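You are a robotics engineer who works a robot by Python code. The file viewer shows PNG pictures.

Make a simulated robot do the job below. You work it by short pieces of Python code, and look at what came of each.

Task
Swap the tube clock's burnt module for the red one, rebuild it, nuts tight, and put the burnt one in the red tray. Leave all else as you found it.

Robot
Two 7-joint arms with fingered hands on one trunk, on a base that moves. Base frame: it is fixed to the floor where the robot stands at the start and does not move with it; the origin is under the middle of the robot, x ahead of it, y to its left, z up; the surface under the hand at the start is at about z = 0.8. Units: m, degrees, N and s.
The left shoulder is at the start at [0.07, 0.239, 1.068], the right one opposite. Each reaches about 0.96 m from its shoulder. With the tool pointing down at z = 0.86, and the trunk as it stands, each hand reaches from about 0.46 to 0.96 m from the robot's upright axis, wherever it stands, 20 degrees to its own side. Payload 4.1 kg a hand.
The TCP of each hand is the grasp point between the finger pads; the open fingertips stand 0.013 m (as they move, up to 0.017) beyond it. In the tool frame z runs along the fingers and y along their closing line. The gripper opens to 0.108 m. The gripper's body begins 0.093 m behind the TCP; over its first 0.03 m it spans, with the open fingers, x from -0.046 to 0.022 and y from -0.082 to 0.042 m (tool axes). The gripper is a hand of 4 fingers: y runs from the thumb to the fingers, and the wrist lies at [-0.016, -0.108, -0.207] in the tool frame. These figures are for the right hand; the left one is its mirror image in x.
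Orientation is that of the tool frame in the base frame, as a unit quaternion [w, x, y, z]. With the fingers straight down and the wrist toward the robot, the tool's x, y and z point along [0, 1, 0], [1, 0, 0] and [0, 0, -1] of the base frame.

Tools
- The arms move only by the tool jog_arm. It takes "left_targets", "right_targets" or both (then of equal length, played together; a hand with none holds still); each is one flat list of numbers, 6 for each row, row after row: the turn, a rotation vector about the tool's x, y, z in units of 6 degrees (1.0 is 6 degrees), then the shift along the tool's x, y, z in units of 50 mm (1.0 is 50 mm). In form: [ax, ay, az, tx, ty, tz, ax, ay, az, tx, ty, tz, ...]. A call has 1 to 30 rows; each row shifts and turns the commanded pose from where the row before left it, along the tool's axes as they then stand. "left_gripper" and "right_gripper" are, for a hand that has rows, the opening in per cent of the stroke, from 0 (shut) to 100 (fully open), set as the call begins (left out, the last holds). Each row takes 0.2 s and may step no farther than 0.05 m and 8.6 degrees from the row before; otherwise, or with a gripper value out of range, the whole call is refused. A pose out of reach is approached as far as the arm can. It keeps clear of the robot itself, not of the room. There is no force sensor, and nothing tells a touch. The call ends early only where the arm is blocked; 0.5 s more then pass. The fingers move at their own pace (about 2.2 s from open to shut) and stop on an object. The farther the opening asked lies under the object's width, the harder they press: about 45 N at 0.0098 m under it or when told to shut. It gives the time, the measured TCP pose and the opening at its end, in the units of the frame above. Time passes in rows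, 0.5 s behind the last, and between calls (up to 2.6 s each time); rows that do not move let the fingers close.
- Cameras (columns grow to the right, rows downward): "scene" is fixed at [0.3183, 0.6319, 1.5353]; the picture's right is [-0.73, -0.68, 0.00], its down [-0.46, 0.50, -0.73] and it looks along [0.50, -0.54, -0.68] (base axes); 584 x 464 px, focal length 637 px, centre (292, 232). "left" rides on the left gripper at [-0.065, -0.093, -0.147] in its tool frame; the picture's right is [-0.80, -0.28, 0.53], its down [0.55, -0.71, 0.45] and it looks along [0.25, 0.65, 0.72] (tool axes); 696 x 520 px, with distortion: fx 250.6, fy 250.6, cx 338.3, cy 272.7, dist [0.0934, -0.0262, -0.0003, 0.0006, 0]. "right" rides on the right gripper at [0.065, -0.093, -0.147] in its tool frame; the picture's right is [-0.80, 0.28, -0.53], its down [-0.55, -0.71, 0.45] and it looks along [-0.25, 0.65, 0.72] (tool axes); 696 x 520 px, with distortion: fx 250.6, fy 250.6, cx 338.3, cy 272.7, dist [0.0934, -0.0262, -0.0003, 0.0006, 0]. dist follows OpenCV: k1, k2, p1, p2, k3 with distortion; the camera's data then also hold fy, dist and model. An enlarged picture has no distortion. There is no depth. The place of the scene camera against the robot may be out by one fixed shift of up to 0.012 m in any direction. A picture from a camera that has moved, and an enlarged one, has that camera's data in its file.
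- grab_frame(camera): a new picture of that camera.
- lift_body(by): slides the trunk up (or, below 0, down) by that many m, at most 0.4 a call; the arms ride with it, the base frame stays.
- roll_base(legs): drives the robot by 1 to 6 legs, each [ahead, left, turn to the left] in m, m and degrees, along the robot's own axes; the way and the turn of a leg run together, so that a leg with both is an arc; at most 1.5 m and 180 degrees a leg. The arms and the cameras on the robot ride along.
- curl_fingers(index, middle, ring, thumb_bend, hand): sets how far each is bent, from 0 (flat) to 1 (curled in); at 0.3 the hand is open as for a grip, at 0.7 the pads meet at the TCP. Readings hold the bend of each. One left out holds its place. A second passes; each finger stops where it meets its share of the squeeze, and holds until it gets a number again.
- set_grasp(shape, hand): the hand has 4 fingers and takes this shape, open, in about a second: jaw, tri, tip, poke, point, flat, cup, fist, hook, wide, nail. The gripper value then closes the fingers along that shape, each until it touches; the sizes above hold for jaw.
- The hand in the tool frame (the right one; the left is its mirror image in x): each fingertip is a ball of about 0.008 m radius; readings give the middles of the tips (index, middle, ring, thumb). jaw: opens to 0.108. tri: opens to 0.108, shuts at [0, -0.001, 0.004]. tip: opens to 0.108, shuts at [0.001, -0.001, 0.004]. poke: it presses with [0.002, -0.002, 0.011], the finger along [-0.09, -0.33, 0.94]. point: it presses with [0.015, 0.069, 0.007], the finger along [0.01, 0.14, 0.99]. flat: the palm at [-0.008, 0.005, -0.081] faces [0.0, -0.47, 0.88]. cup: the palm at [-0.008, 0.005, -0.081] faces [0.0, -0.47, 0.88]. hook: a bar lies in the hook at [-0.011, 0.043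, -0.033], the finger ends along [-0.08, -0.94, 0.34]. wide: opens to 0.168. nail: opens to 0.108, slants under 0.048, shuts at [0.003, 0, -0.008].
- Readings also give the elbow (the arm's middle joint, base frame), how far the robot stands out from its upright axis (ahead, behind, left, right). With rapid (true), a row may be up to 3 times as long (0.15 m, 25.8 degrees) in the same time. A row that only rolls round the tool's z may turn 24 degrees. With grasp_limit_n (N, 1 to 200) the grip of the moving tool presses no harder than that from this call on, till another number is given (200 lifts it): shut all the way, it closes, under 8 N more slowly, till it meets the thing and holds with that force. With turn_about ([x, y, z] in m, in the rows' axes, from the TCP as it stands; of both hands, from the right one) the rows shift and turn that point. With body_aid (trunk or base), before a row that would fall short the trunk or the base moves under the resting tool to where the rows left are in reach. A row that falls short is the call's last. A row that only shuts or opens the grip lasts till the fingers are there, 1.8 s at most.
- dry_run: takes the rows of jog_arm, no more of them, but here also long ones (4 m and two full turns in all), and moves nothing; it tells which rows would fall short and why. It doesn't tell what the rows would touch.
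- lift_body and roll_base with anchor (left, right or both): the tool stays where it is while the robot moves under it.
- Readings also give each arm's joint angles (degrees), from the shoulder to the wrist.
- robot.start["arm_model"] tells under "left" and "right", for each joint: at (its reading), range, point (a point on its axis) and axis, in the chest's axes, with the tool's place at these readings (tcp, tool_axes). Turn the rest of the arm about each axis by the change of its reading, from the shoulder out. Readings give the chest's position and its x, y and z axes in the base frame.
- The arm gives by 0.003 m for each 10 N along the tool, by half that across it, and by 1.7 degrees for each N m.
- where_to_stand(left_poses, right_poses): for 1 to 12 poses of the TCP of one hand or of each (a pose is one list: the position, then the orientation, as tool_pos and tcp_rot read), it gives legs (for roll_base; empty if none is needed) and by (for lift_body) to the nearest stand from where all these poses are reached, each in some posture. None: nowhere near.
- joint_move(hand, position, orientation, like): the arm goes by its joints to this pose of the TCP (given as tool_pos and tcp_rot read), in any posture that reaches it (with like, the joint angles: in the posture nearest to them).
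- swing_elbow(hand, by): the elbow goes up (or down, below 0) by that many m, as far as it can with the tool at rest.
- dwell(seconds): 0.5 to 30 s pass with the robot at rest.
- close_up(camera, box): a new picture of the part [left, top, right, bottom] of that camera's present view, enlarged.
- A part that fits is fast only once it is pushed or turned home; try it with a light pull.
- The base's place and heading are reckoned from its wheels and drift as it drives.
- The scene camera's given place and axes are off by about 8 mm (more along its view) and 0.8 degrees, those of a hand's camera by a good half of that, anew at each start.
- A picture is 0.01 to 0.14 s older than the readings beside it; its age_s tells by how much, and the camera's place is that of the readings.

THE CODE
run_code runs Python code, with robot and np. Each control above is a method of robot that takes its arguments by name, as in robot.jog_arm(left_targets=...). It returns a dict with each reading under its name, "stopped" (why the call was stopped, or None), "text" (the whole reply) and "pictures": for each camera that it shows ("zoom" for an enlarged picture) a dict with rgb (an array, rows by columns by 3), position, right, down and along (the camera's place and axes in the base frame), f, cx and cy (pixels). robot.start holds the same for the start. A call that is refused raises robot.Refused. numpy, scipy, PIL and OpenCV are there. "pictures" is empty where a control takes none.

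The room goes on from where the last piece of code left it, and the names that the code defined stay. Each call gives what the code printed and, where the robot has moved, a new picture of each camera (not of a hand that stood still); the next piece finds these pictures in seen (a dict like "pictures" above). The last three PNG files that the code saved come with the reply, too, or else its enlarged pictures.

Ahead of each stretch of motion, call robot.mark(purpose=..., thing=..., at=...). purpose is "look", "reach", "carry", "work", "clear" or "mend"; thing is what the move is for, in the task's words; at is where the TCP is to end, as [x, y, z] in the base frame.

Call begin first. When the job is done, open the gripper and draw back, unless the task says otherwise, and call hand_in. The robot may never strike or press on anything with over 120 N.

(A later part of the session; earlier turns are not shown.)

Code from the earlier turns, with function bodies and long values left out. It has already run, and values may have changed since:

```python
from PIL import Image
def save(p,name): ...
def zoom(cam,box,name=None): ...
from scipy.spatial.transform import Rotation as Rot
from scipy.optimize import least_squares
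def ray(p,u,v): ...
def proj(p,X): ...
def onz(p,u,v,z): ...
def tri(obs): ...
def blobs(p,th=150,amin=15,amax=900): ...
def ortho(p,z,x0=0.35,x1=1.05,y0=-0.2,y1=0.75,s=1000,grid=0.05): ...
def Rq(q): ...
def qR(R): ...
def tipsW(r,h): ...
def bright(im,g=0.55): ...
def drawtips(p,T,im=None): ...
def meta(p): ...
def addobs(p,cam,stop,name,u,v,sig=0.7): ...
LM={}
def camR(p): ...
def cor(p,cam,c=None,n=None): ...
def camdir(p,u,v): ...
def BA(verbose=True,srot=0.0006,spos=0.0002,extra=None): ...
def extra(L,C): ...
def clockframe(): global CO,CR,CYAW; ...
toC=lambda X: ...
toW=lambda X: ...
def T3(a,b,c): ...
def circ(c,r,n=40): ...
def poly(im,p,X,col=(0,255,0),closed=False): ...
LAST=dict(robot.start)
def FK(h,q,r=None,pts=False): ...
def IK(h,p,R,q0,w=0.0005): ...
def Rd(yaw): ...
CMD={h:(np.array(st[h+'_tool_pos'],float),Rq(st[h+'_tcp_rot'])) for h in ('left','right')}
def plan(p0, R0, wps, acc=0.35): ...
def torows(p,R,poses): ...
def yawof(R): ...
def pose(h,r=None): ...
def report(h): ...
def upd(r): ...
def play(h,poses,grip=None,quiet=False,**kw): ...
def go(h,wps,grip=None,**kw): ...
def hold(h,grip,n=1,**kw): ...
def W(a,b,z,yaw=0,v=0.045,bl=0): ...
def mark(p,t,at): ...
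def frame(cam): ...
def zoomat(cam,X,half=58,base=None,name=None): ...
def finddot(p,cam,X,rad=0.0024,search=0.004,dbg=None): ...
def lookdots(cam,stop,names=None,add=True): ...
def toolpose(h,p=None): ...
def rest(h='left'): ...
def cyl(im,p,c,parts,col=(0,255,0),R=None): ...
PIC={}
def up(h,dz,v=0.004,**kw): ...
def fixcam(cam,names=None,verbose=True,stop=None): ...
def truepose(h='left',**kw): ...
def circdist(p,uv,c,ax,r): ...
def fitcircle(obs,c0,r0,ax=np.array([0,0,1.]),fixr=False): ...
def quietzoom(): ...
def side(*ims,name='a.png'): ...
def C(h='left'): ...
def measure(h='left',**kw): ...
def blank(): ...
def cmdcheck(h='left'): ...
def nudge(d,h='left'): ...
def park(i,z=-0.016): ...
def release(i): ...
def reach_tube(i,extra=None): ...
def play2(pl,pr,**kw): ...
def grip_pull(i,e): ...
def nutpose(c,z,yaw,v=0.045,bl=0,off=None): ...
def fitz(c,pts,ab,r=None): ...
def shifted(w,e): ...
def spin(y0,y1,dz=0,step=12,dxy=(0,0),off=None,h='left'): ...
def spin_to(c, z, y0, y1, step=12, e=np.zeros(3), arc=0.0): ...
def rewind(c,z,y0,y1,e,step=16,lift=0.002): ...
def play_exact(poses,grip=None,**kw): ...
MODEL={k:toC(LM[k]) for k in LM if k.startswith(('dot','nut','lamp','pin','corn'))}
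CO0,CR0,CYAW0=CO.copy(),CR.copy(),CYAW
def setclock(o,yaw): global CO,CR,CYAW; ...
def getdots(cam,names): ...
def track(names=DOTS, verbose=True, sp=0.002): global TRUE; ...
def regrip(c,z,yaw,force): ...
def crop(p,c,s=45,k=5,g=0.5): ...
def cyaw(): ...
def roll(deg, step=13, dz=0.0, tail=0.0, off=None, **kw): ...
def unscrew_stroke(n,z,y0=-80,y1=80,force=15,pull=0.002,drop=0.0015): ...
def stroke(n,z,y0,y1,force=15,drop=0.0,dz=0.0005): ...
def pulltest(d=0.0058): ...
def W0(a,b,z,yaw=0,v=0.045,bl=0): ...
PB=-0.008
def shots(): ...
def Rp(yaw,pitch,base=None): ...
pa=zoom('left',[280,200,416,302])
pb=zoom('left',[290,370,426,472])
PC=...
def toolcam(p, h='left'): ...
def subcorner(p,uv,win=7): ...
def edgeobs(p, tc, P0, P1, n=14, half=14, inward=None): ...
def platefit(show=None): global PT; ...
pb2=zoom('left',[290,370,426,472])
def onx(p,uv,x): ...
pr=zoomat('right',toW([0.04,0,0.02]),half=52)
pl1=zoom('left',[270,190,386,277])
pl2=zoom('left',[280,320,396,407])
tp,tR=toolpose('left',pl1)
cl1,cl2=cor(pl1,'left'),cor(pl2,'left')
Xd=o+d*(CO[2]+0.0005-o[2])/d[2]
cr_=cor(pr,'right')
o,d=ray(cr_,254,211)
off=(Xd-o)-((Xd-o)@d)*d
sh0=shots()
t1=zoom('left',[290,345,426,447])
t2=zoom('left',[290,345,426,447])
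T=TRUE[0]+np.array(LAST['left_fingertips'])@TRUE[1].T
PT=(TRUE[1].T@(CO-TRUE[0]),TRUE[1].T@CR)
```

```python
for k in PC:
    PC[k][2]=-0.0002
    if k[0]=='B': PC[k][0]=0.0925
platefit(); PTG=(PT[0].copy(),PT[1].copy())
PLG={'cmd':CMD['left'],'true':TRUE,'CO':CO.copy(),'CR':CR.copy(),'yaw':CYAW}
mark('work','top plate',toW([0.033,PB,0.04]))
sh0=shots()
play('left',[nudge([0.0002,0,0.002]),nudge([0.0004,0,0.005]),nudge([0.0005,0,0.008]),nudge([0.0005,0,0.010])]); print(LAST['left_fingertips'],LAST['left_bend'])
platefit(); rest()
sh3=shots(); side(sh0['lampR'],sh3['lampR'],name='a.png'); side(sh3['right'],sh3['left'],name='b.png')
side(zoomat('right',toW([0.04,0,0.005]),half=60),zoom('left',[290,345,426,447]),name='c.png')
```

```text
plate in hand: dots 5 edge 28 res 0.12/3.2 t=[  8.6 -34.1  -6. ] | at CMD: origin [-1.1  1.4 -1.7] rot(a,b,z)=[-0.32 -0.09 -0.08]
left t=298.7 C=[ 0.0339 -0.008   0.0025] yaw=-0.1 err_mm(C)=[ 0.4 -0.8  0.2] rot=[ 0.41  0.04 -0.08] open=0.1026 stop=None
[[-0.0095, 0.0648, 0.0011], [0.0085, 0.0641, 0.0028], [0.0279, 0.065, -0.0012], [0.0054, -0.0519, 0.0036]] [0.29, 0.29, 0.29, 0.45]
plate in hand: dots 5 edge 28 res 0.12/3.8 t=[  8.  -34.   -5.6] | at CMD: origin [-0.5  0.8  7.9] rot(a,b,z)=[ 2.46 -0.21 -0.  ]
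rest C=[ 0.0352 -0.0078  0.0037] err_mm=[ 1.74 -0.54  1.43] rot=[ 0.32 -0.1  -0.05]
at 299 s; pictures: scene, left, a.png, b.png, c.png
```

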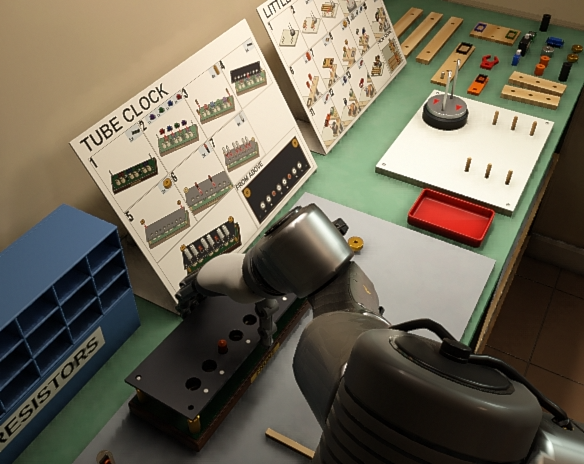

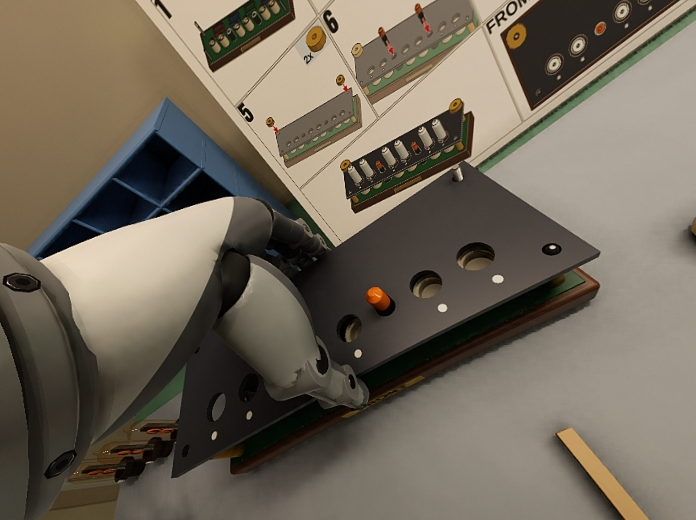

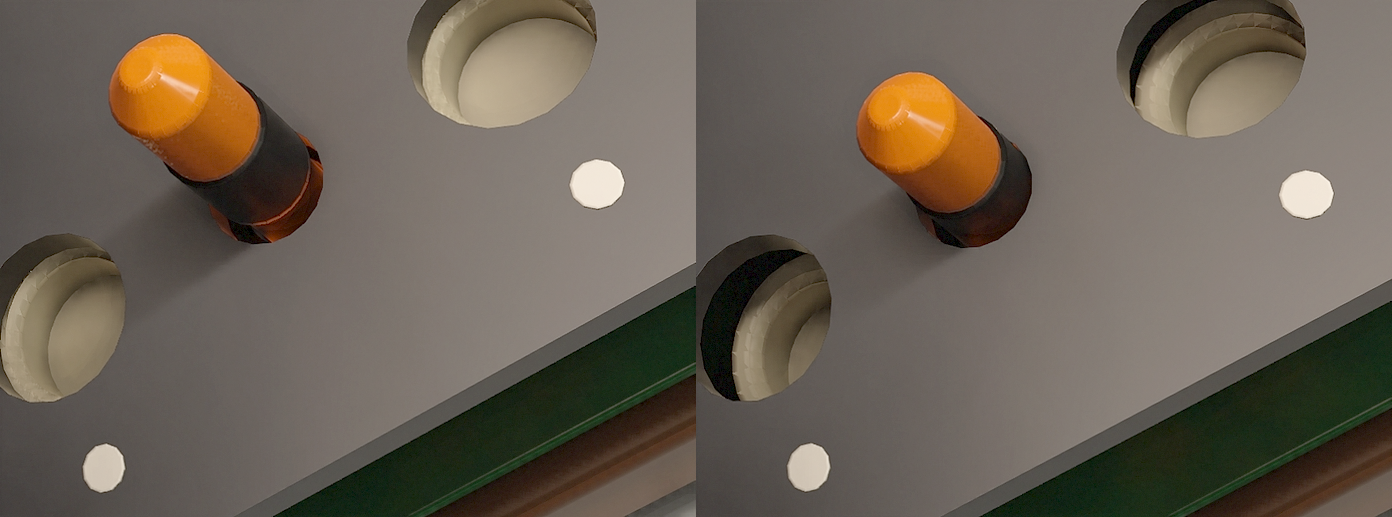

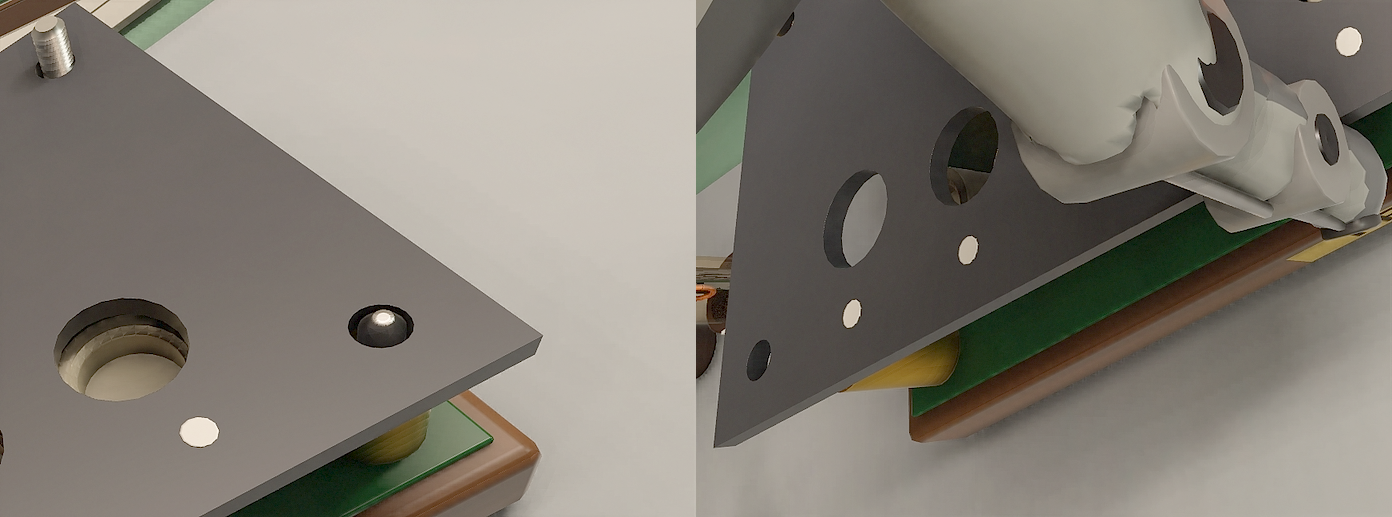

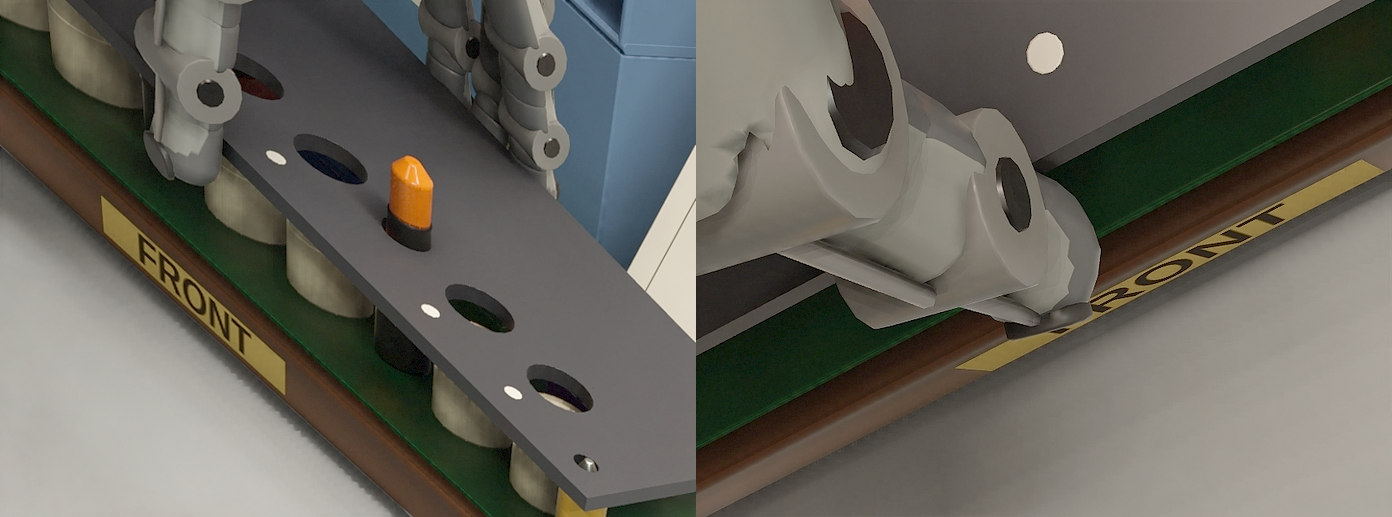

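```python
BM={'studR':MODEL['nutR'].copy(),'studL':MODEL['nutL'].copy(),'pinR':np.array([0.0006,-0.1337,0.0023]),'pinL':np.array([0.0006,0.1337,0.0023]),
    'lamp2':np.array([0.0186,-0.0447,0.0293]),'lamp1':np.array([0.0186,0.0445,0.0293]),'pcbFR':np.array([-0.0102,-0.1447,-0.0326]),'pcbFL':np.array([-0.0102,0.1447,-0.0326])}
def basefit(obs,update=True):
    # pose of the base in the tool frame, from (picture, name, uv); level base assumed within the hand's tilt noise
    tp,tR=toolpose('left',obs[0][0]); t0=tR.T@(CO-tp); R0=tR.T@CR
    def f(x):
        R=R0@Rot.from_rotvec(x[3:]).as_matrix(); t=t0+R0@x[:3]; rs=[]
        for p,n,uv in obs:
            o,d=ray(toolcam(p),*uv); rs.append(np.cross(t+R@BM[n]-o,d)/0.00025)
        return np.concatenate(rs+[x[:2]/0.003,[x[2]/0.0008],x[3:5]/0.002,[x[5]/0.02]])
    s=least_squares(f,np.zeros(6),x_scale=0.001,loss='soft_l1',f_scale=2); R=R0@Rot.from_rotvec(s.x[3:]).as_matrix(); t=t0+R0@s.x[:3]
    print('basefit res',np.linalg.norm(s.fun[:-6].reshape(-1,3),axis=1).round(1),'x mm',(s.x[:3]*1e3).round(1),'rot',np.degrees(s.x[3:]).round(2))
    return t,R
def plate_vs_base(B):
    t,R=B; pt,pR=PT; o=R.T@(pt-t); RR=R.T@pR
    print('plate in base frame: origin mm',(o*1e3).round(1),'rot',np.degrees(Rot.from_matrix(RR).as_rotvec()).round(2))
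    for n in ('studL','pinL','lamp1','lamp2','pinR','studR'):
        h=o+RR@np.array([BM[n][0],BM[n][1],-0.003]); print('  ',n,'hole off mm',((h-BM[n])[:2]*1e3).round(1),'z',round(h[2]*1e3,1),end=';')
    print(); return o,RR
B=basefit([(sh3['right'],'studR',(50,24)),(sh3['right'],'pinR',(385,318)),(sh3['right'],'pcbFR',(494,441)),(sh3['lampR'],'lamp2',(191,110)),(sh3['left'],'pcbFL',(216,416))])
o,RR=plate_vs_base(B)
```

```text
basefit res [1.8 3.3 1.9 1.8 0.3] x mm [ 2.  -0.3 -0.2] rot [ 0.06 -0.02 -0.14]
plate in base frame: origin mm [-0.8  0.6  9.6] rot [ 2.72 -0.29  0.09]
   studL hole off mm [-1.   0.7] z 13.4;   pinL hole off mm [-1.   0.6] z 12.9;   lamp1 hole off mm [-0.8  0.7] z 8.8;   lamp2 hole off mm [-0.7  0.8] z 4.6;   pinR hole off mm [-0.5  0.9] z 0.2;   studR hole off mm [-0.5  1. ] z 0.7;
at 299 s; pictures: none, as the robot has not moved
```

```python
def plate_move(d,rot,N=4):
    # shift (clock axes) and turn (degrees, clock axes) about the plate's middle, eased
    p,R=CMD['left']; c=p+R@(PT[0]+PT[1]@np.array([0.041,0,-0.003])); out=[]
    w=np.ones(N); 
    if N>2: w[0]=w[-1]=0.6
    for s in np.cumsum(w)/w.sum():
        Q=Rot.from_rotvec(CR@np.radians(rot)*s).as_matrix(); sl=min(1,s*2)
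        out.append((c+CR@(np.array(d)*[sl,sl,s])+Q@(p-c),Q@R))
    return out
play('left',plate_move([0.0008,-0.0007,0.012],[-2.5,0,0],N=4)); print(LAST['left_fingertips'],LAST['left_bend'])
platefit(); rest()
sh3=shots(); side(sh3['lampR'],name='a.png'); side(sh3['right'],sh3['left'],name='b.png')
side(zoomat('right',toW([0.04,0,0.01]),half=60),zoomat('scene',toW([0.03,0.07,0.01]),half=70)['rgb'][:464,:584] if False else zoom('left',[290,345,426,447]),name='c.png')
```

```text
left t=300.0 C=[ 0.0351 -0.0077  0.015 ] yaw=0.0 err_mm(C)=[0.8 0.4 0.3] rot=[ 0.17 -0.4   0.02] open=0.0992 stop=None
[[-0.0095, 0.0648, 0.0011], [0.0085, 0.0641, 0.0028], [0.0279, 0.065, -0.0012], [0.0054, -0.0519, 0.0036]] [0.29, 0.29, 0.28, 0.45]
plate in hand: dots 5 edge 24 res 0.17/4.9 t=[  8.4 -33.9  -5.6] | at CMD: origin [ 0.4  0.6 19.9] rot(a,b,z)=[-1.16 -0.35 -0.06]
rest C=[ 0.0353 -0.0078  0.0159] err_mm=[0.98 0.26 1.25] rot=[ 0.2  -0.49  0.01]
at 300 s; pictures: scene, left, a.png, b.png, c.png
```

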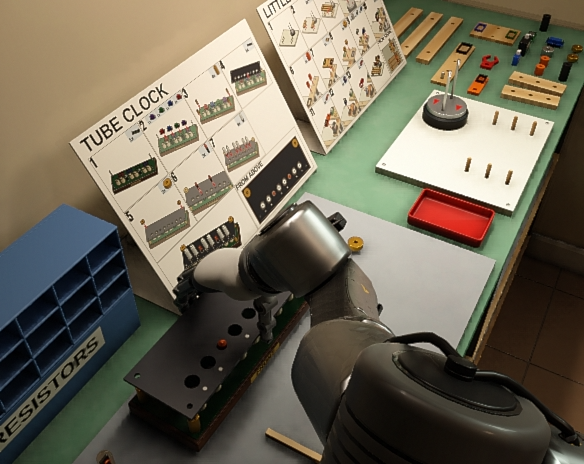

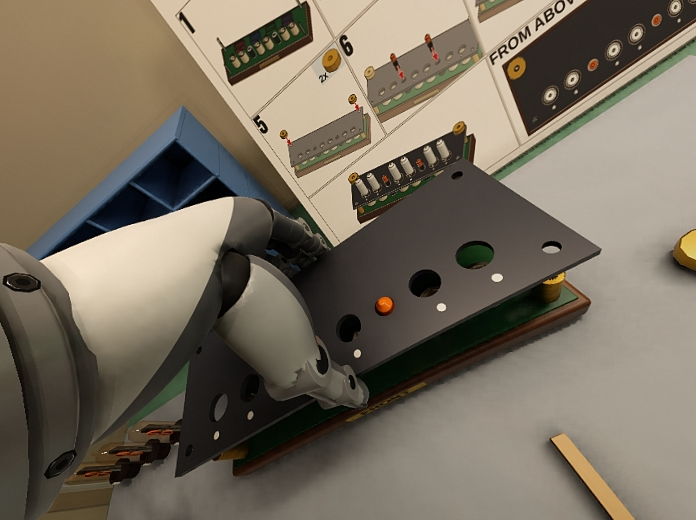

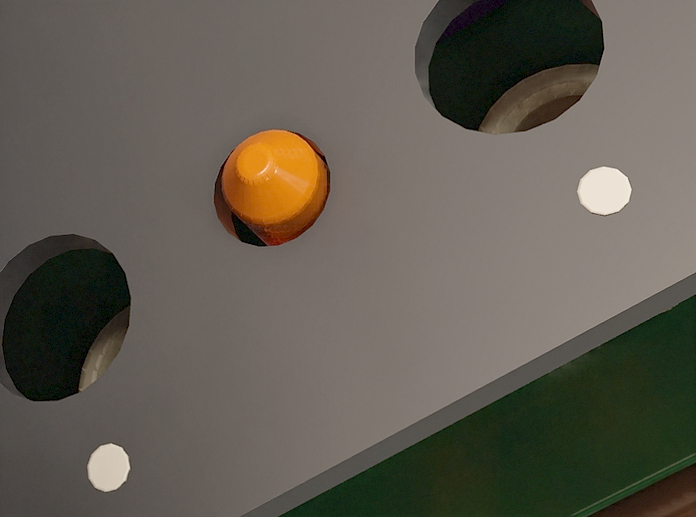

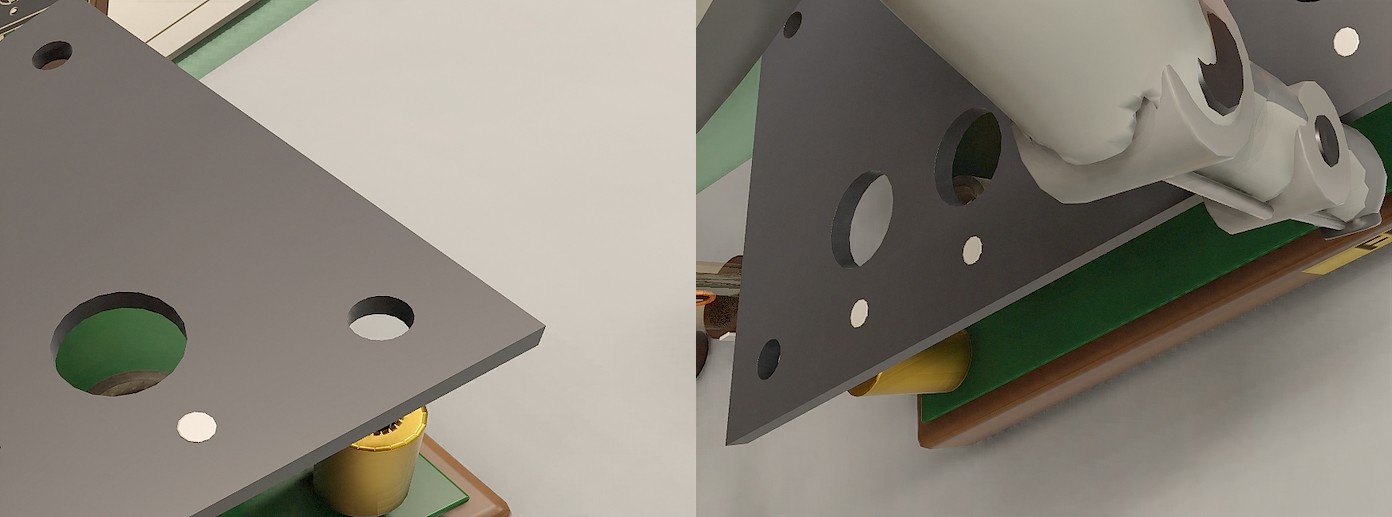

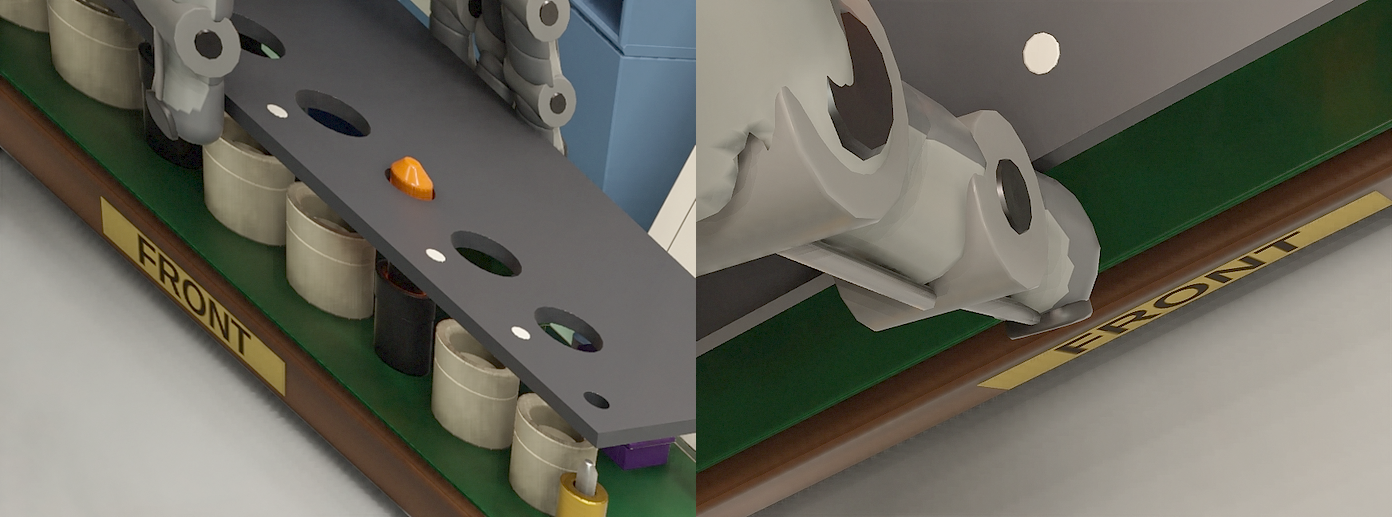

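```python
def plate_pose(origin,R=None,v=0.03,bl=0):
    # tool pose that puts the plate's frame at origin (world), level, with the clock's yaw
    R=CR if R is None else R; Rt=R@PT[1].T; return (np.asarray(origin)-Rt@PT[0],Rt,v,bl)
p,R=CMD['left']; o_now=p+R@PT[0]
STK=np.array([-0.124,0,0])@CR0.T+CO0-CR@np.array([0.041,0,0])
w1=plate_pose(o_now+[0,0,0.016],v=0.006); w2=plate_pose(o_now+[0,0,0.034],v=0.02,bl=0.012)
w3=plate_pose(STK+[0,0,0.052],v=0.028,bl=0.03); w4=plate_pose(STK+[0,0,-0.034],v=0.018)
poses=plan(p,R,[w1,w2,w3,w4],acc=0.2); print(len(poses))
t=robot.dry_run(left_targets=torows(p,R,poses[:30]))['text']; print(t); assert 'every row' in t
mark('carry','top plate',w4[0]-[0,0,0.008])
play('left',poses); print(LAST['left_fingertips'],LAST['left_joint angles'],LAST['left_elbow'])
platefit(); rest()
side(zoomat('right',CMD['left'][0],half=75),zoom('left',[290,345,426,447]),name='c.png')
```

```text
15
every row is in reach
left fingertips at the last pose, as now bent (base frame): [[0.631, 0.249, 0.826], [0.626, 0.267, 0.823], [0.624, 0.285, 0.827], [0.515, 0.239, 0.824]]
left t=303.5 C=[-0.1362 -0.0125 -0.0385] yaw=0.1 err_mm(C)=[-2.3 -0.1  1.2] rot=[0.24 0.09 0.01] open=0.1033 stop=None
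[[-0.0088, 0.0662, 0.0014], [0.0106, 0.0632, 0.0031], [0.0279, 0.065, -0.0012], [0.0054, -0.0519, 0.0036]] [102.7, 72.1, -125.3, 136.8, 35.9, -60.4, 119.0] [0.33, 0.5071, 1.2123]
plate in hand: dots 5 edge 28 res 0.05/0.4 t=[  8.1 -33.8  -3.8] | at CMD: origin [-167.7   -4.2  -35.9] rot(a,b,z)=[ 2.56 -1.55  0.15]
rest C=[-0.1353 -0.0117 -0.0372] err_mm=[-1.45  0.76  2.42] rot=[0.36 0.05 0.06]
at 304 s; pictures: scene, left, c.png
```

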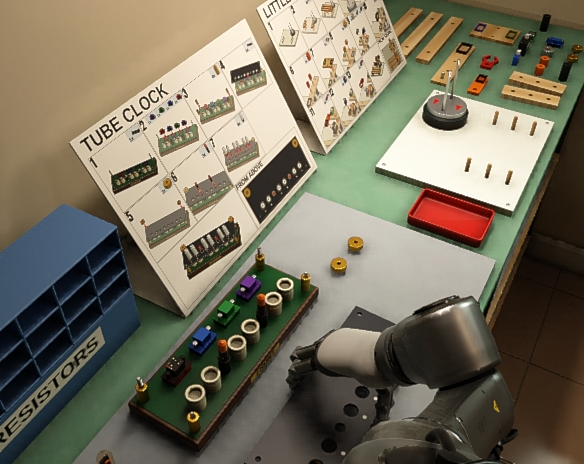

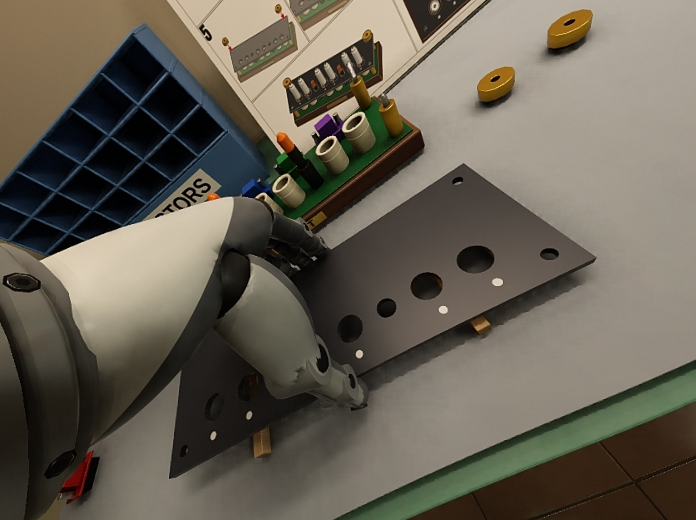

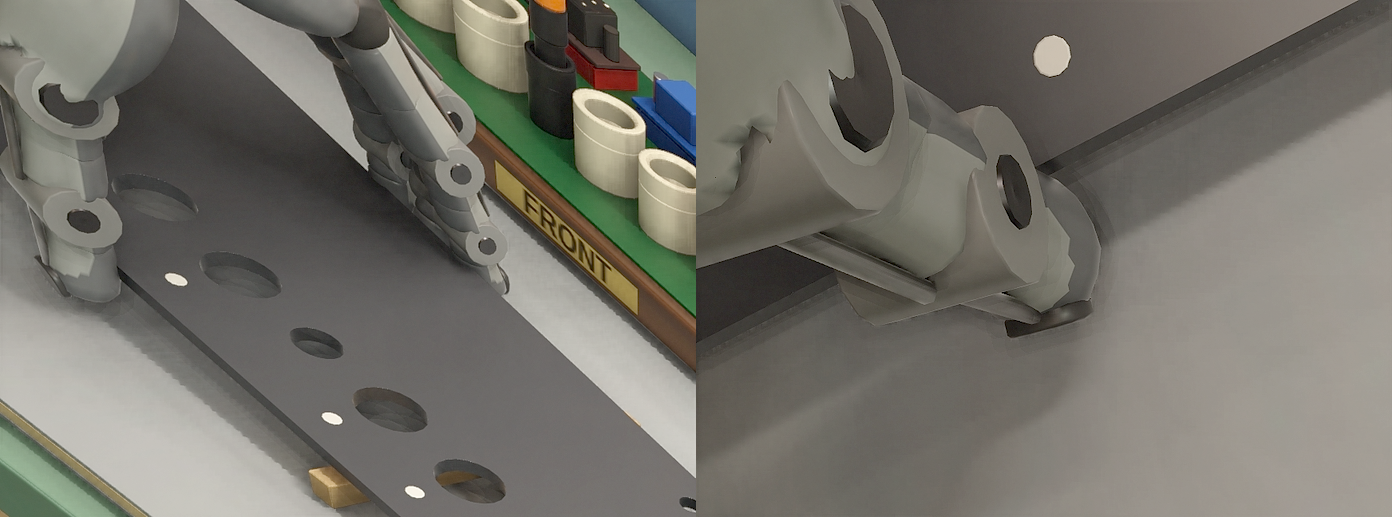

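```python
play('left',plate_move([0,0,-0.0098],[-1.5,0.6,0],N=4)); platefit(); T=rest()
print(toC(T[0]+np.array(LAST['left_fingertips'])@T[1].T))
PLS={'cmd':CMD['left'],'PT':(PT[0].copy(),PT[1].copy())}
side(zoomat('right',CMD['left'][0],half=75),zoom('left',[290,345,426,447]),name='c.png')
```

```text
left t=304.8 C=[-0.1342 -0.0133 -0.0455] yaw=0.1 err_mm(C)=[-0.3 -0.8  3.7] rot=[ 0.46 -1.1   0.04] open=0.1012 stop=None
plate in hand: dots 5 edge 28 res 0.09/0.4 t=[  8.1 -34.1  -4.1] | at CMD: origin [-168.    -4.2  -44.9] rot(a,b,z)=[ 0.24 -0.78  0.21]
rest C=[-0.1341 -0.0132 -0.0441] err_mm=[-0.18 -0.73  5.02] rot=[ 0.43 -1.12  0.  ]
[[-0.0679 -0.022  -0.045 ]
 [-0.0711 -0.0046 -0.0475]
 [-0.0708  0.0145 -0.0449]
 [-0.186  -0.008  -0.0481]]
at 305 s; pictures: scene, left, c.png
```

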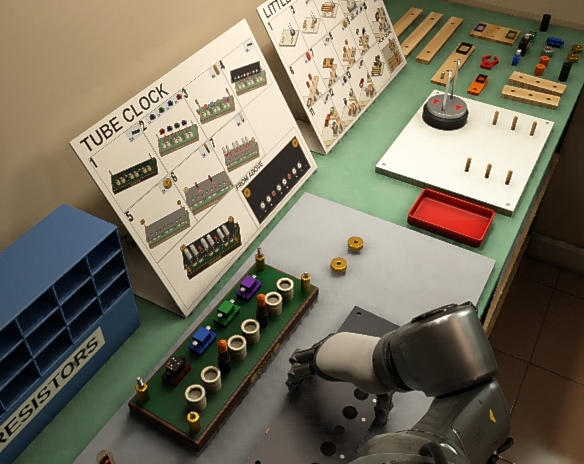

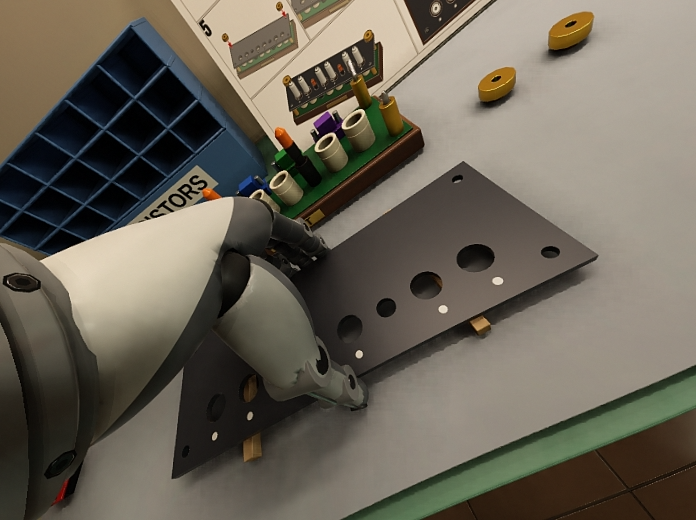

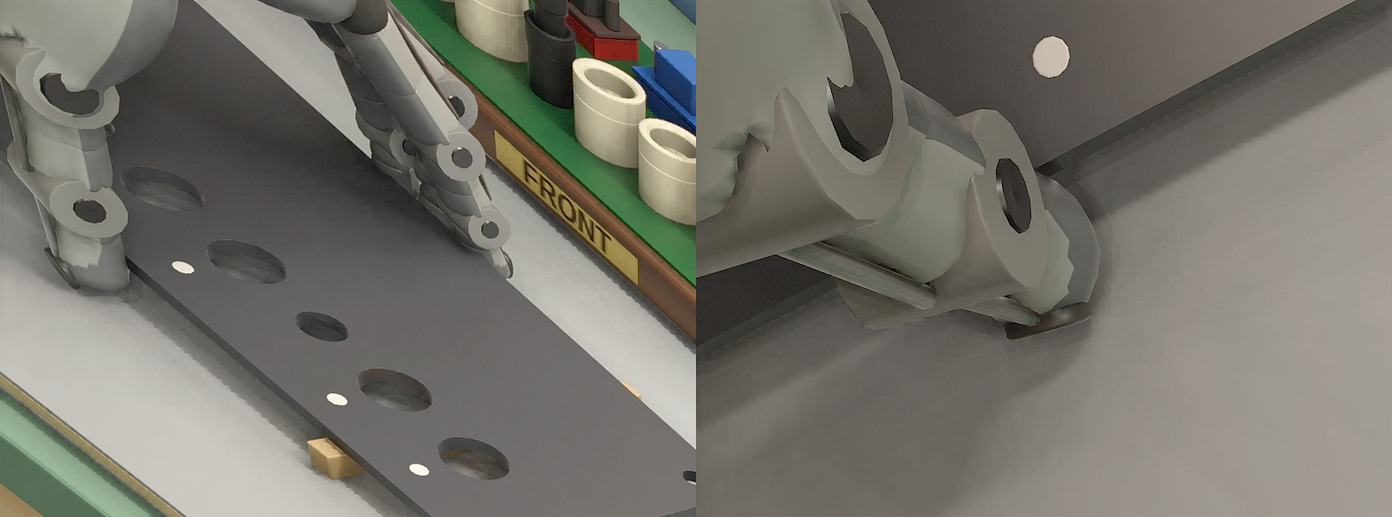

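```python
mark('clear','top plate',CMD['left'][0]+[0,0,0.08])
hold('left',80); platefit(); T=rest(); print(toC(T[0]+T[1]@PT[0]),np.degrees(Rot.from_matrix(CR.T@T[1]@PT[1]).as_rotvec()))
PLS['world']=(T[0]+T[1]@PT[0],T[1]@PT[1])
ps=zoom('scene',[140,320,240,400]); Image.fromarray(bright(ps['rgb'],0.6)).save('a.png')
ps2=zoom('scene',[200,235,330,350]); Image.fromarray(bright(ps2['rgb'],0.6)).save('b.png')
pr=zoomat('right',toW([0.05,0.04,-0.02]),half=50); side(pr,name='c.png')
```

```text
left t=307.3 C=[-0.1354 -0.0121 -0.0478] yaw=0.1 err_mm(C)=[-1.5  0.3  1.4] rot=[ 0.4  -0.12  0.1 ] open=0.1338 stop=None
plate in hand: dots 5 edge 28 res 0.06/0.5 t=[  7.9 -34.7  -5.7] | at CMD: origin [-168.5   -4.4  -43.3] rot(a,b,z)=[-0.37  0.02  0.1 ]
rest C=[-0.1341 -0.0129 -0.0483] err_mm=[-0.14 -0.45  0.85] rot=[ 0.32 -0.21 -0.04]
[-0.1687 -0.0048 -0.0426] [-0.0504 -0.1904  0.0634]
at 307 s; pictures: scene, left, a.png, b.png, c.png
```

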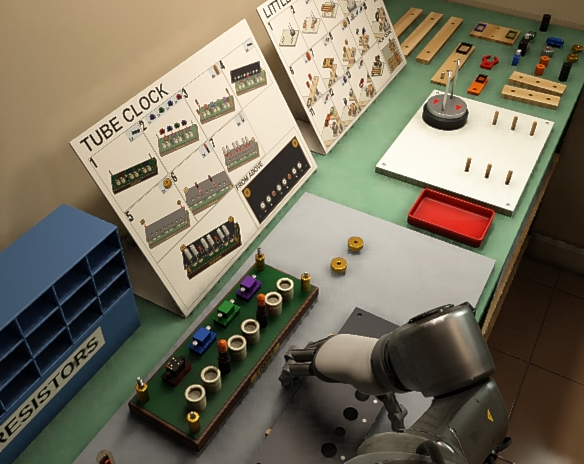

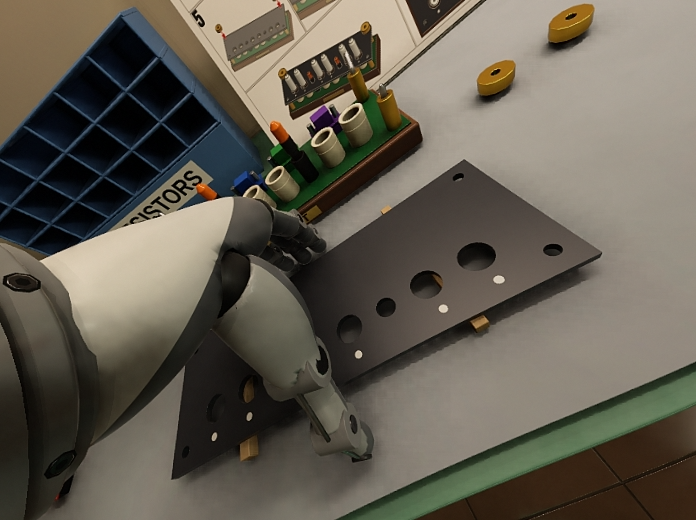

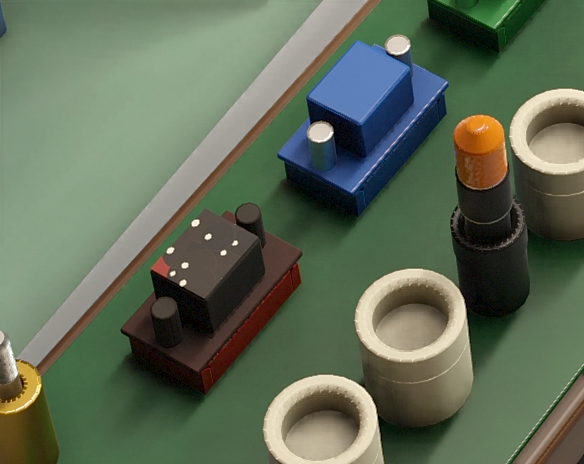

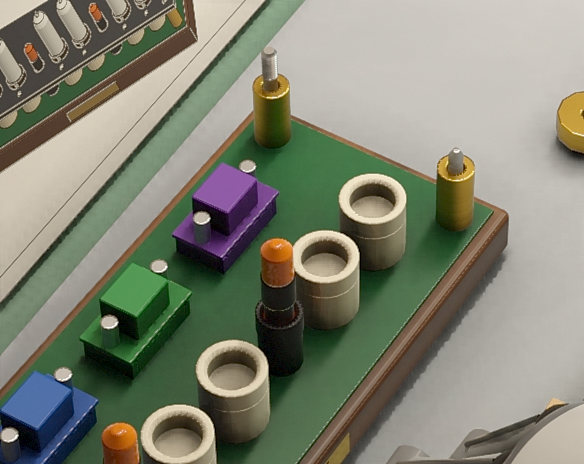

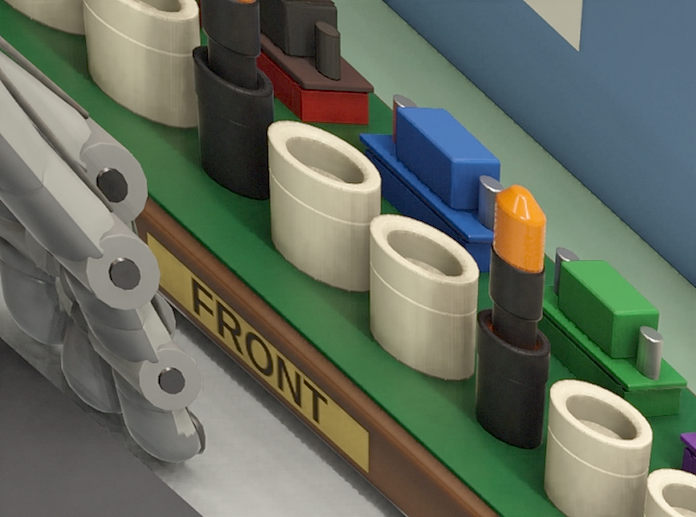

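```python
zsL=zoomat('scene',LM['nutL'],half=45); zsR=zoomat('scene',LM['nutR'],half=45)
res={}
for nm,z in (('nutL',zsL),('nutR',zsR)):
    b=finddot(z,'scene',LM[nm],rad=0.0019,search=0.005); res[nm]=onz(cor(z,'scene'),*b[0],LM[nm][2]) if b else None; print(nm,b,None if b is None else toC(res[nm]))
side(zsL,zsR,name='a.png')
cs,cr_=cor(ps,'scene'),cor(pr,'right')
pts={'lamp2':None,'blue capR':((398,45),(490,180)),'blue capL':((320,132),(402,99)),'burnt capR':((248,213),(328,25)),
'blue blk FR':((412,73),(455,169)),'blue blk BR':((361,41),(499,163)),'blue blk FL':((360,125),(398,113)),'burnt pcb FR':((301,253),(302,93)),'burnt sock FR bot':((299,286),(303,121))}
for k,v in pts.items():
    if v: X,e_=tri([(cs,*v[0]),(cr_,*v[1])]); print(k,toC(X),e_)
X,e_=tri([(cor(ps2,'scene'),277,243),(cr_,517,188)]); print('lamp2',toC(X),e_)
print('lamp1 at z',toC(onz(cs,479,122,CO[2]+0.0293)))
```

```text
nutL (array([289.716 , 228.1284]), np.float64(0.9387698863689262)) [0.0819 0.1334 0.0126]
nutR None None
blue capR [ 0.0685  0.0132 -0.0088] [0.0009 0.0009]
blue capL [ 0.0684  0.0428 -0.0089] [0.0006 0.0006]
burnt capR [ 0.0689  0.0689 -0.0086] [0.0011 0.0011]
blue blk FR [ 0.0612  0.0177 -0.0094] [0.001 0.001]
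blue blk BR [ 0.0757  0.0176 -0.0074] [0.0008 0.0008]
blue blk FL [ 0.0615  0.0368 -0.0084] [0.0006 0.0006]
burnt pcb FR [ 0.0583  0.0648 -0.0228] [0.0001 0.0001]
burnt sock FR bot [ 0.059   0.0669 -0.0317] [0.0011 0.0011]
lamp2 [ 0.0193 -0.0447  0.0298] [0.0004 0.0004]
lamp1 at z [0.0195 0.0444 0.0293]
at 307 s; pictures: a.png
```

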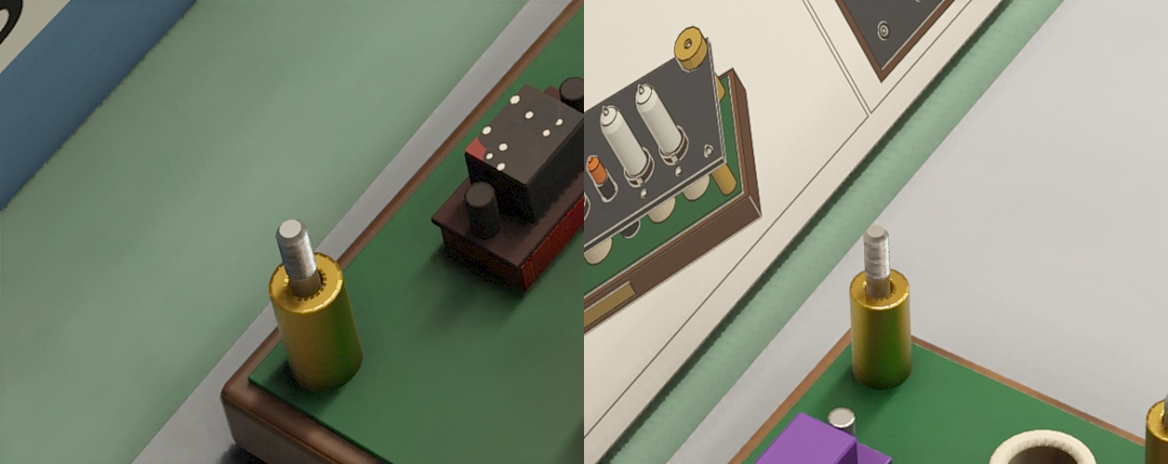

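```python
cz=cor(zsR,'scene'); XR=onz(cz,876-584,231,LM['nutR'][2]); XL=res['nutL']; print(toC(XR),toC(XL))
def base_from_studs(XL,XR):
    d=XL-XR; yaw=np.arctan2(-d[0],d[1]); dm=MODEL['nutL']-MODEL['nutR']; yaw-=np.arctan2(-dm[0],dm[1]); R=Rot.from_euler('z',yaw).as_matrix()
    o=(XL+XR)/2-R@((MODEL['nutL']+MODEL['nutR'])/2); o[2]=CO[2]; setclock(o,yaw); print('clock shift',((CO-CO0)@CR0*1e3).round(1),np.degrees(CYAW-CYAW0).round(2))
base_from_studs(XL,XR)
MA,MB=0.0677,0.084
p,R=CMD['left']
poses=plan(p,R,[(p+[0,0,0.03],R,0.02),(p+[0,0,0.115],R,0.04,0.04),W(MA,MB,0.06)])
t=robot.dry_run(left_targets=torows(p,R,poses))['text']; print(t); assert 'every row' in t
mark('reach','burnt module',toW([MA,MB,-0.011]))
play('left',poses)
r=upd(robot.set_grasp(shape='tip',hand='left')); print(r['left_fingertips'],r['left_opening'],r['left_bend'],r['left_joint angles'],r['left_elbow'])
rest(); pm=zoom('left',[300,280,416,367]); side(pm)
```

```text
[ 0.0811 -0.1339  0.0126] [0.0819 0.1334 0.0126]
clock shift [ 3.4 -0.2  0. ] -1.99
every row is in reach
left fingertips at the last pose, as now bent (base frame): [[0.818, 0.388, 0.931], [0.815, 0.405, 0.931], [0.811, 0.423, 0.935], [0.669, 0.374, 0.932]]
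left t=309.9 C=[0.0662 0.0815 0.0623] yaw=-0.2 err_mm(C)=[-1.5 -2.5  2.3] rot=[-0.09 -0.07 -0.25] open=0.1344 stop=None
[[-0.0003, 0.0611, 0.003], [0.0097, -0.0043, -0.0493], [0.0275, -0.0079, -0.0535], [0.0073, -0.0624, 0.0018]] 0.1011 [0.3, 0.92, 0.92, 0.31] [108.1, 72.2, -120.4, 100.4, 71.2, -43.1, 73.8] [0.3261, 0.4972, 1.2424]
rest C=[0.0663 0.0823 0.0621] err_mm=[-1.42 -1.69  2.08] rot=[-0.03 -0.13 -0.25]
at 312 s; pictures: scene, left, a.png
```

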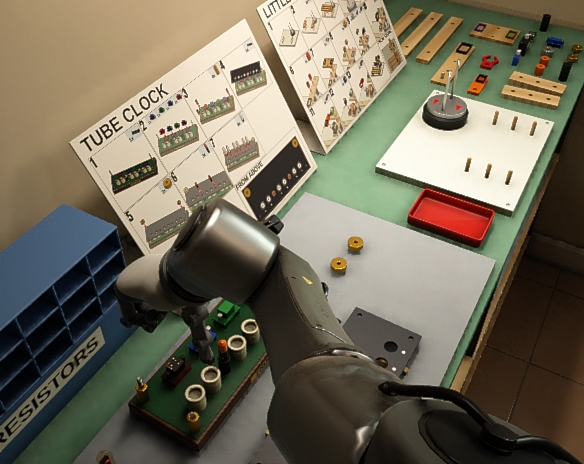

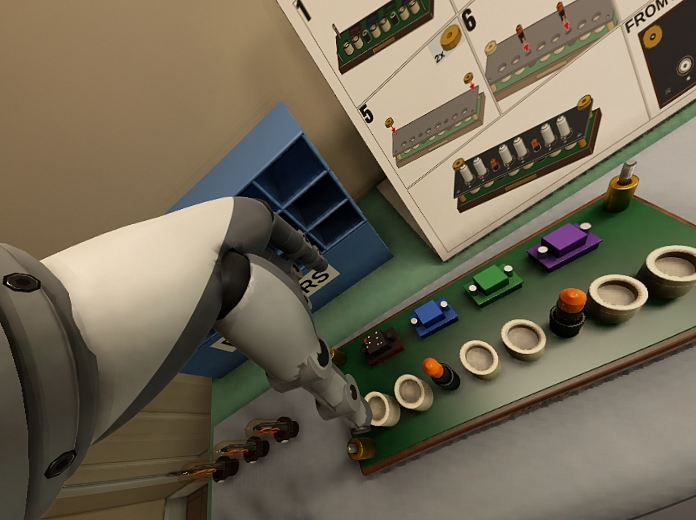

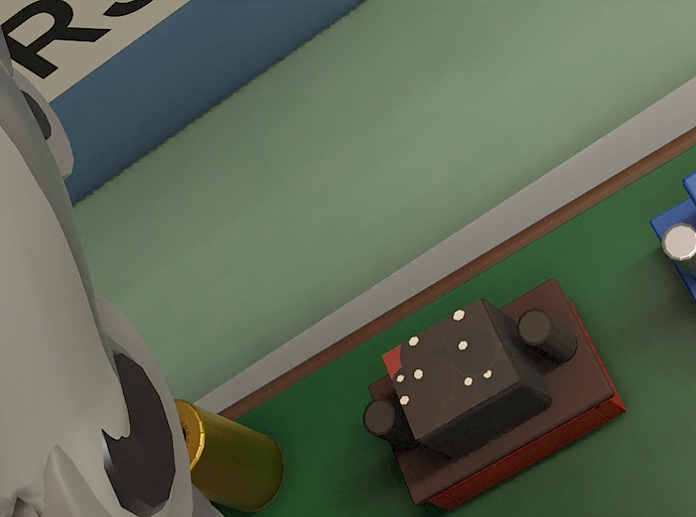

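```python
def getdots(cam,names):
    base=frame(cam); ob=[]; H,Wd=base['rgb'].shape[:2]; cb=cor(base,cam)
    for n in names:
        uv=proj(cb,LM[n]); dd=LM[n]-cb['position']
        if not(5<uv[0]<Wd-5 and 5<uv[1]<H-5) or dd@cb['along']<0.45*np.linalg.norm(dd): continue
        p=zoomat(cam,LM[n],base=base,half=58 if cam!='scene' else 48); b=finddot(p,cam,LM[n],rad=0.0024 if n.startswith('dot') else 0.0028 if n.startswith('cap') else 0.0019,search=0.005)
        if b is not None: ob.append((p,cam,n,b[0]))
    return ob
CAPS=[]
for i,b0 in enumerate((0.028,-0.028,-0.084)):
    for j,s in enumerate((0.015,-0.015)):
        k=f'cap{i}{j}'; MODEL[k]=np.array([0.0677,b0+s,-0.0088]); LM[k]=toW(MODEL[k]); CAPS.append(k)
obL=getdots('left',CAPS+['nutR']); obS={}
for k in CAPS:
    for z in (ps,ps2):
        b=finddot(z,'scene',LM[k],rad=0.0028,search=0.004)
        if b is not None: obS[k]=(z,b[0])
for p_,cam,k,uv in obL:
    s=f'{k} L {toC(onz(cor(p_,cam),*uv,LM[k][2]))}'
    if k in obS: X,e_=tri([(cor(p_,cam),*uv),(cor(obS[k][0],'scene'),*obS[k][1])]); s+=f' S {toC(onz(cor(obS[k][0],"scene"),*obS[k][1],LM[k][2]))} tri {toC(X)} {e_}'
    print(s)
cm=cor(pm,'left'); cs=cor(ps,'scene')
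for k,a_,b_ in (('blk BL',(381,358),(151,270)),('blk BR',(484,298),(207,209)),('blk FR',(521,382),(259,239)),('blk FL',(417,441),(203,299)),('pcb FR',(617,393),(301,253)),('pcb FL',(416,505),(200,370)),('capL',(379,417),(164,307)),('capR',(535,327),(248,213))):
    X,e_=tri([(cm,*a_),(cs,*b_)]); print(k,toC(X),e_)
side(zoom('left',[400,250,540,355]))
```

```text
cap00 L [ 0.0664  0.0426 -0.0088] S [ 0.067   0.0437 -0.0088] tri [ 0.0675  0.0428 -0.0105] [0.0003 0.0003]
cap01 L [ 0.0664  0.0133 -0.0088] S [ 0.067   0.0142 -0.0088] tri [ 0.0674  0.0133 -0.0103] [0.0003 0.0003]
cap10 L [ 0.0665 -0.0128 -0.0088] S [ 0.067  -0.0121 -0.0088] tri [ 0.0674 -0.013  -0.0102] [0.0003 0.0003]
cap11 L [ 0.0665 -0.0421 -0.0088] S [ 0.067  -0.0416 -0.0088] tri [ 0.0673 -0.0424 -0.01  ] [0.0003 0.0003]
cap20 L [ 0.0665 -0.0681 -0.0088] S [ 0.0671 -0.0678 -0.0088] tri [ 0.0672 -0.0684 -0.0096] [0.0003 0.0003]
cap21 L [ 0.0665 -0.0974 -0.0088] S [ 0.067  -0.0973 -0.0088] tri [ 0.0668 -0.0973 -0.0088] [0.0003 0.0003]
blk BL [ 0.0746  0.0937 -0.0073] [0.0003 0.0003]
blk BR [ 0.0749  0.0741 -0.0081] [0.0003 0.0003]
blk FR [ 0.0599  0.0744 -0.0081] [0.0003 0.0003]
blk FL [ 0.06    0.0935 -0.0077] [0.0005 0.0005]
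pcb FR [ 0.0571  0.065  -0.0229] [0.0005 0.0005]
pcb FL [ 0.056   0.1022 -0.0205] [0.0003 0.0003]
capL [ 0.0672  0.0986 -0.0097] [0.0003 0.0003]
capR [ 0.0674  0.0692 -0.0101] [0.0003 0.0003]
at 316 s; pictures: a.png
```

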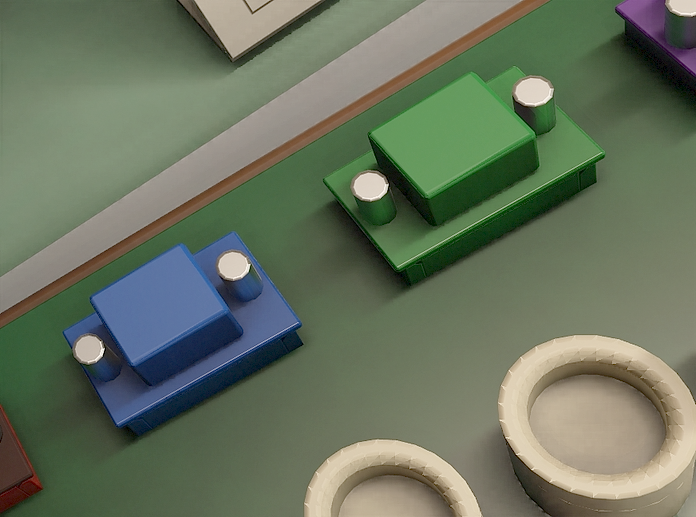

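```python
for i,b0 in enumerate((0.0281,-0.0277,-0.0834)):
    for j,s in enumerate((0.0147,-0.0147)):
        k=f'cap{i}{j}'; MODEL[k]=np.array([0.0674,b0+s,-0.0098]); LM[k]=toW(MODEL[k])
MA,MB=0.0674,0.0838
BN=CAPS+['nutL','nutR']
e=track(names=BN,sp=0.0005)
go('left',[W(MA-0.0005+0.0007,MB+0.001,0.012,v=0.008)],grip=23,grasp_limit_n=18)
print(LAST['left_fingertips']); e=track(names=BN,sp=0.0005)
T=TRUE[0]+np.array(LAST['left_fingertips'])@TRUE[1].T; print(toC(T))
side(zoom('left',[290,270,426,372])); side(zoomat('scene',toW([MA,MB,0]),half=50),name='b.png')
```

```text
track L6 S2 res=1.1 clock shift=[ 3.6 -0.1] yaw=-1.95 | true C=[0.0665 0.0823 0.0625] yaw=-0.30 err=[-1.1 -1.6  2.5] cam n=[0.3 0.3 0.4]
left t=326.1 C=[0.0659 0.0852 0.0123] yaw=-0.3 err_mm(C)=[-1.7  0.4  0.3] rot=[-0.09 -0.07 -0.29] open=0.0271 stop=None
[[-0.0013, 0.0196, 0.0051], [0.0093, -0.0044, -0.0513], [0.0266, -0.0083, -0.0585], [0.0022, -0.0239, 0.0027]]
track L6 S0 res=1.0 clock shift=[ 3.5 -0.2] yaw=-1.90 | true C=[0.0669 0.0848 0.0137] yaw=-0.30 err=[-0.8 -0.1  1.7] cam n=[-0.   0.3  0.6]
[[0.0865 0.0834 0.0087]
 [0.0624 0.0941 0.065 ]
 [0.0586 0.1115 0.0722]
 [0.043  0.0871 0.011 ]]
at 326 s; pictures: scene, left, a.png, b.png
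```

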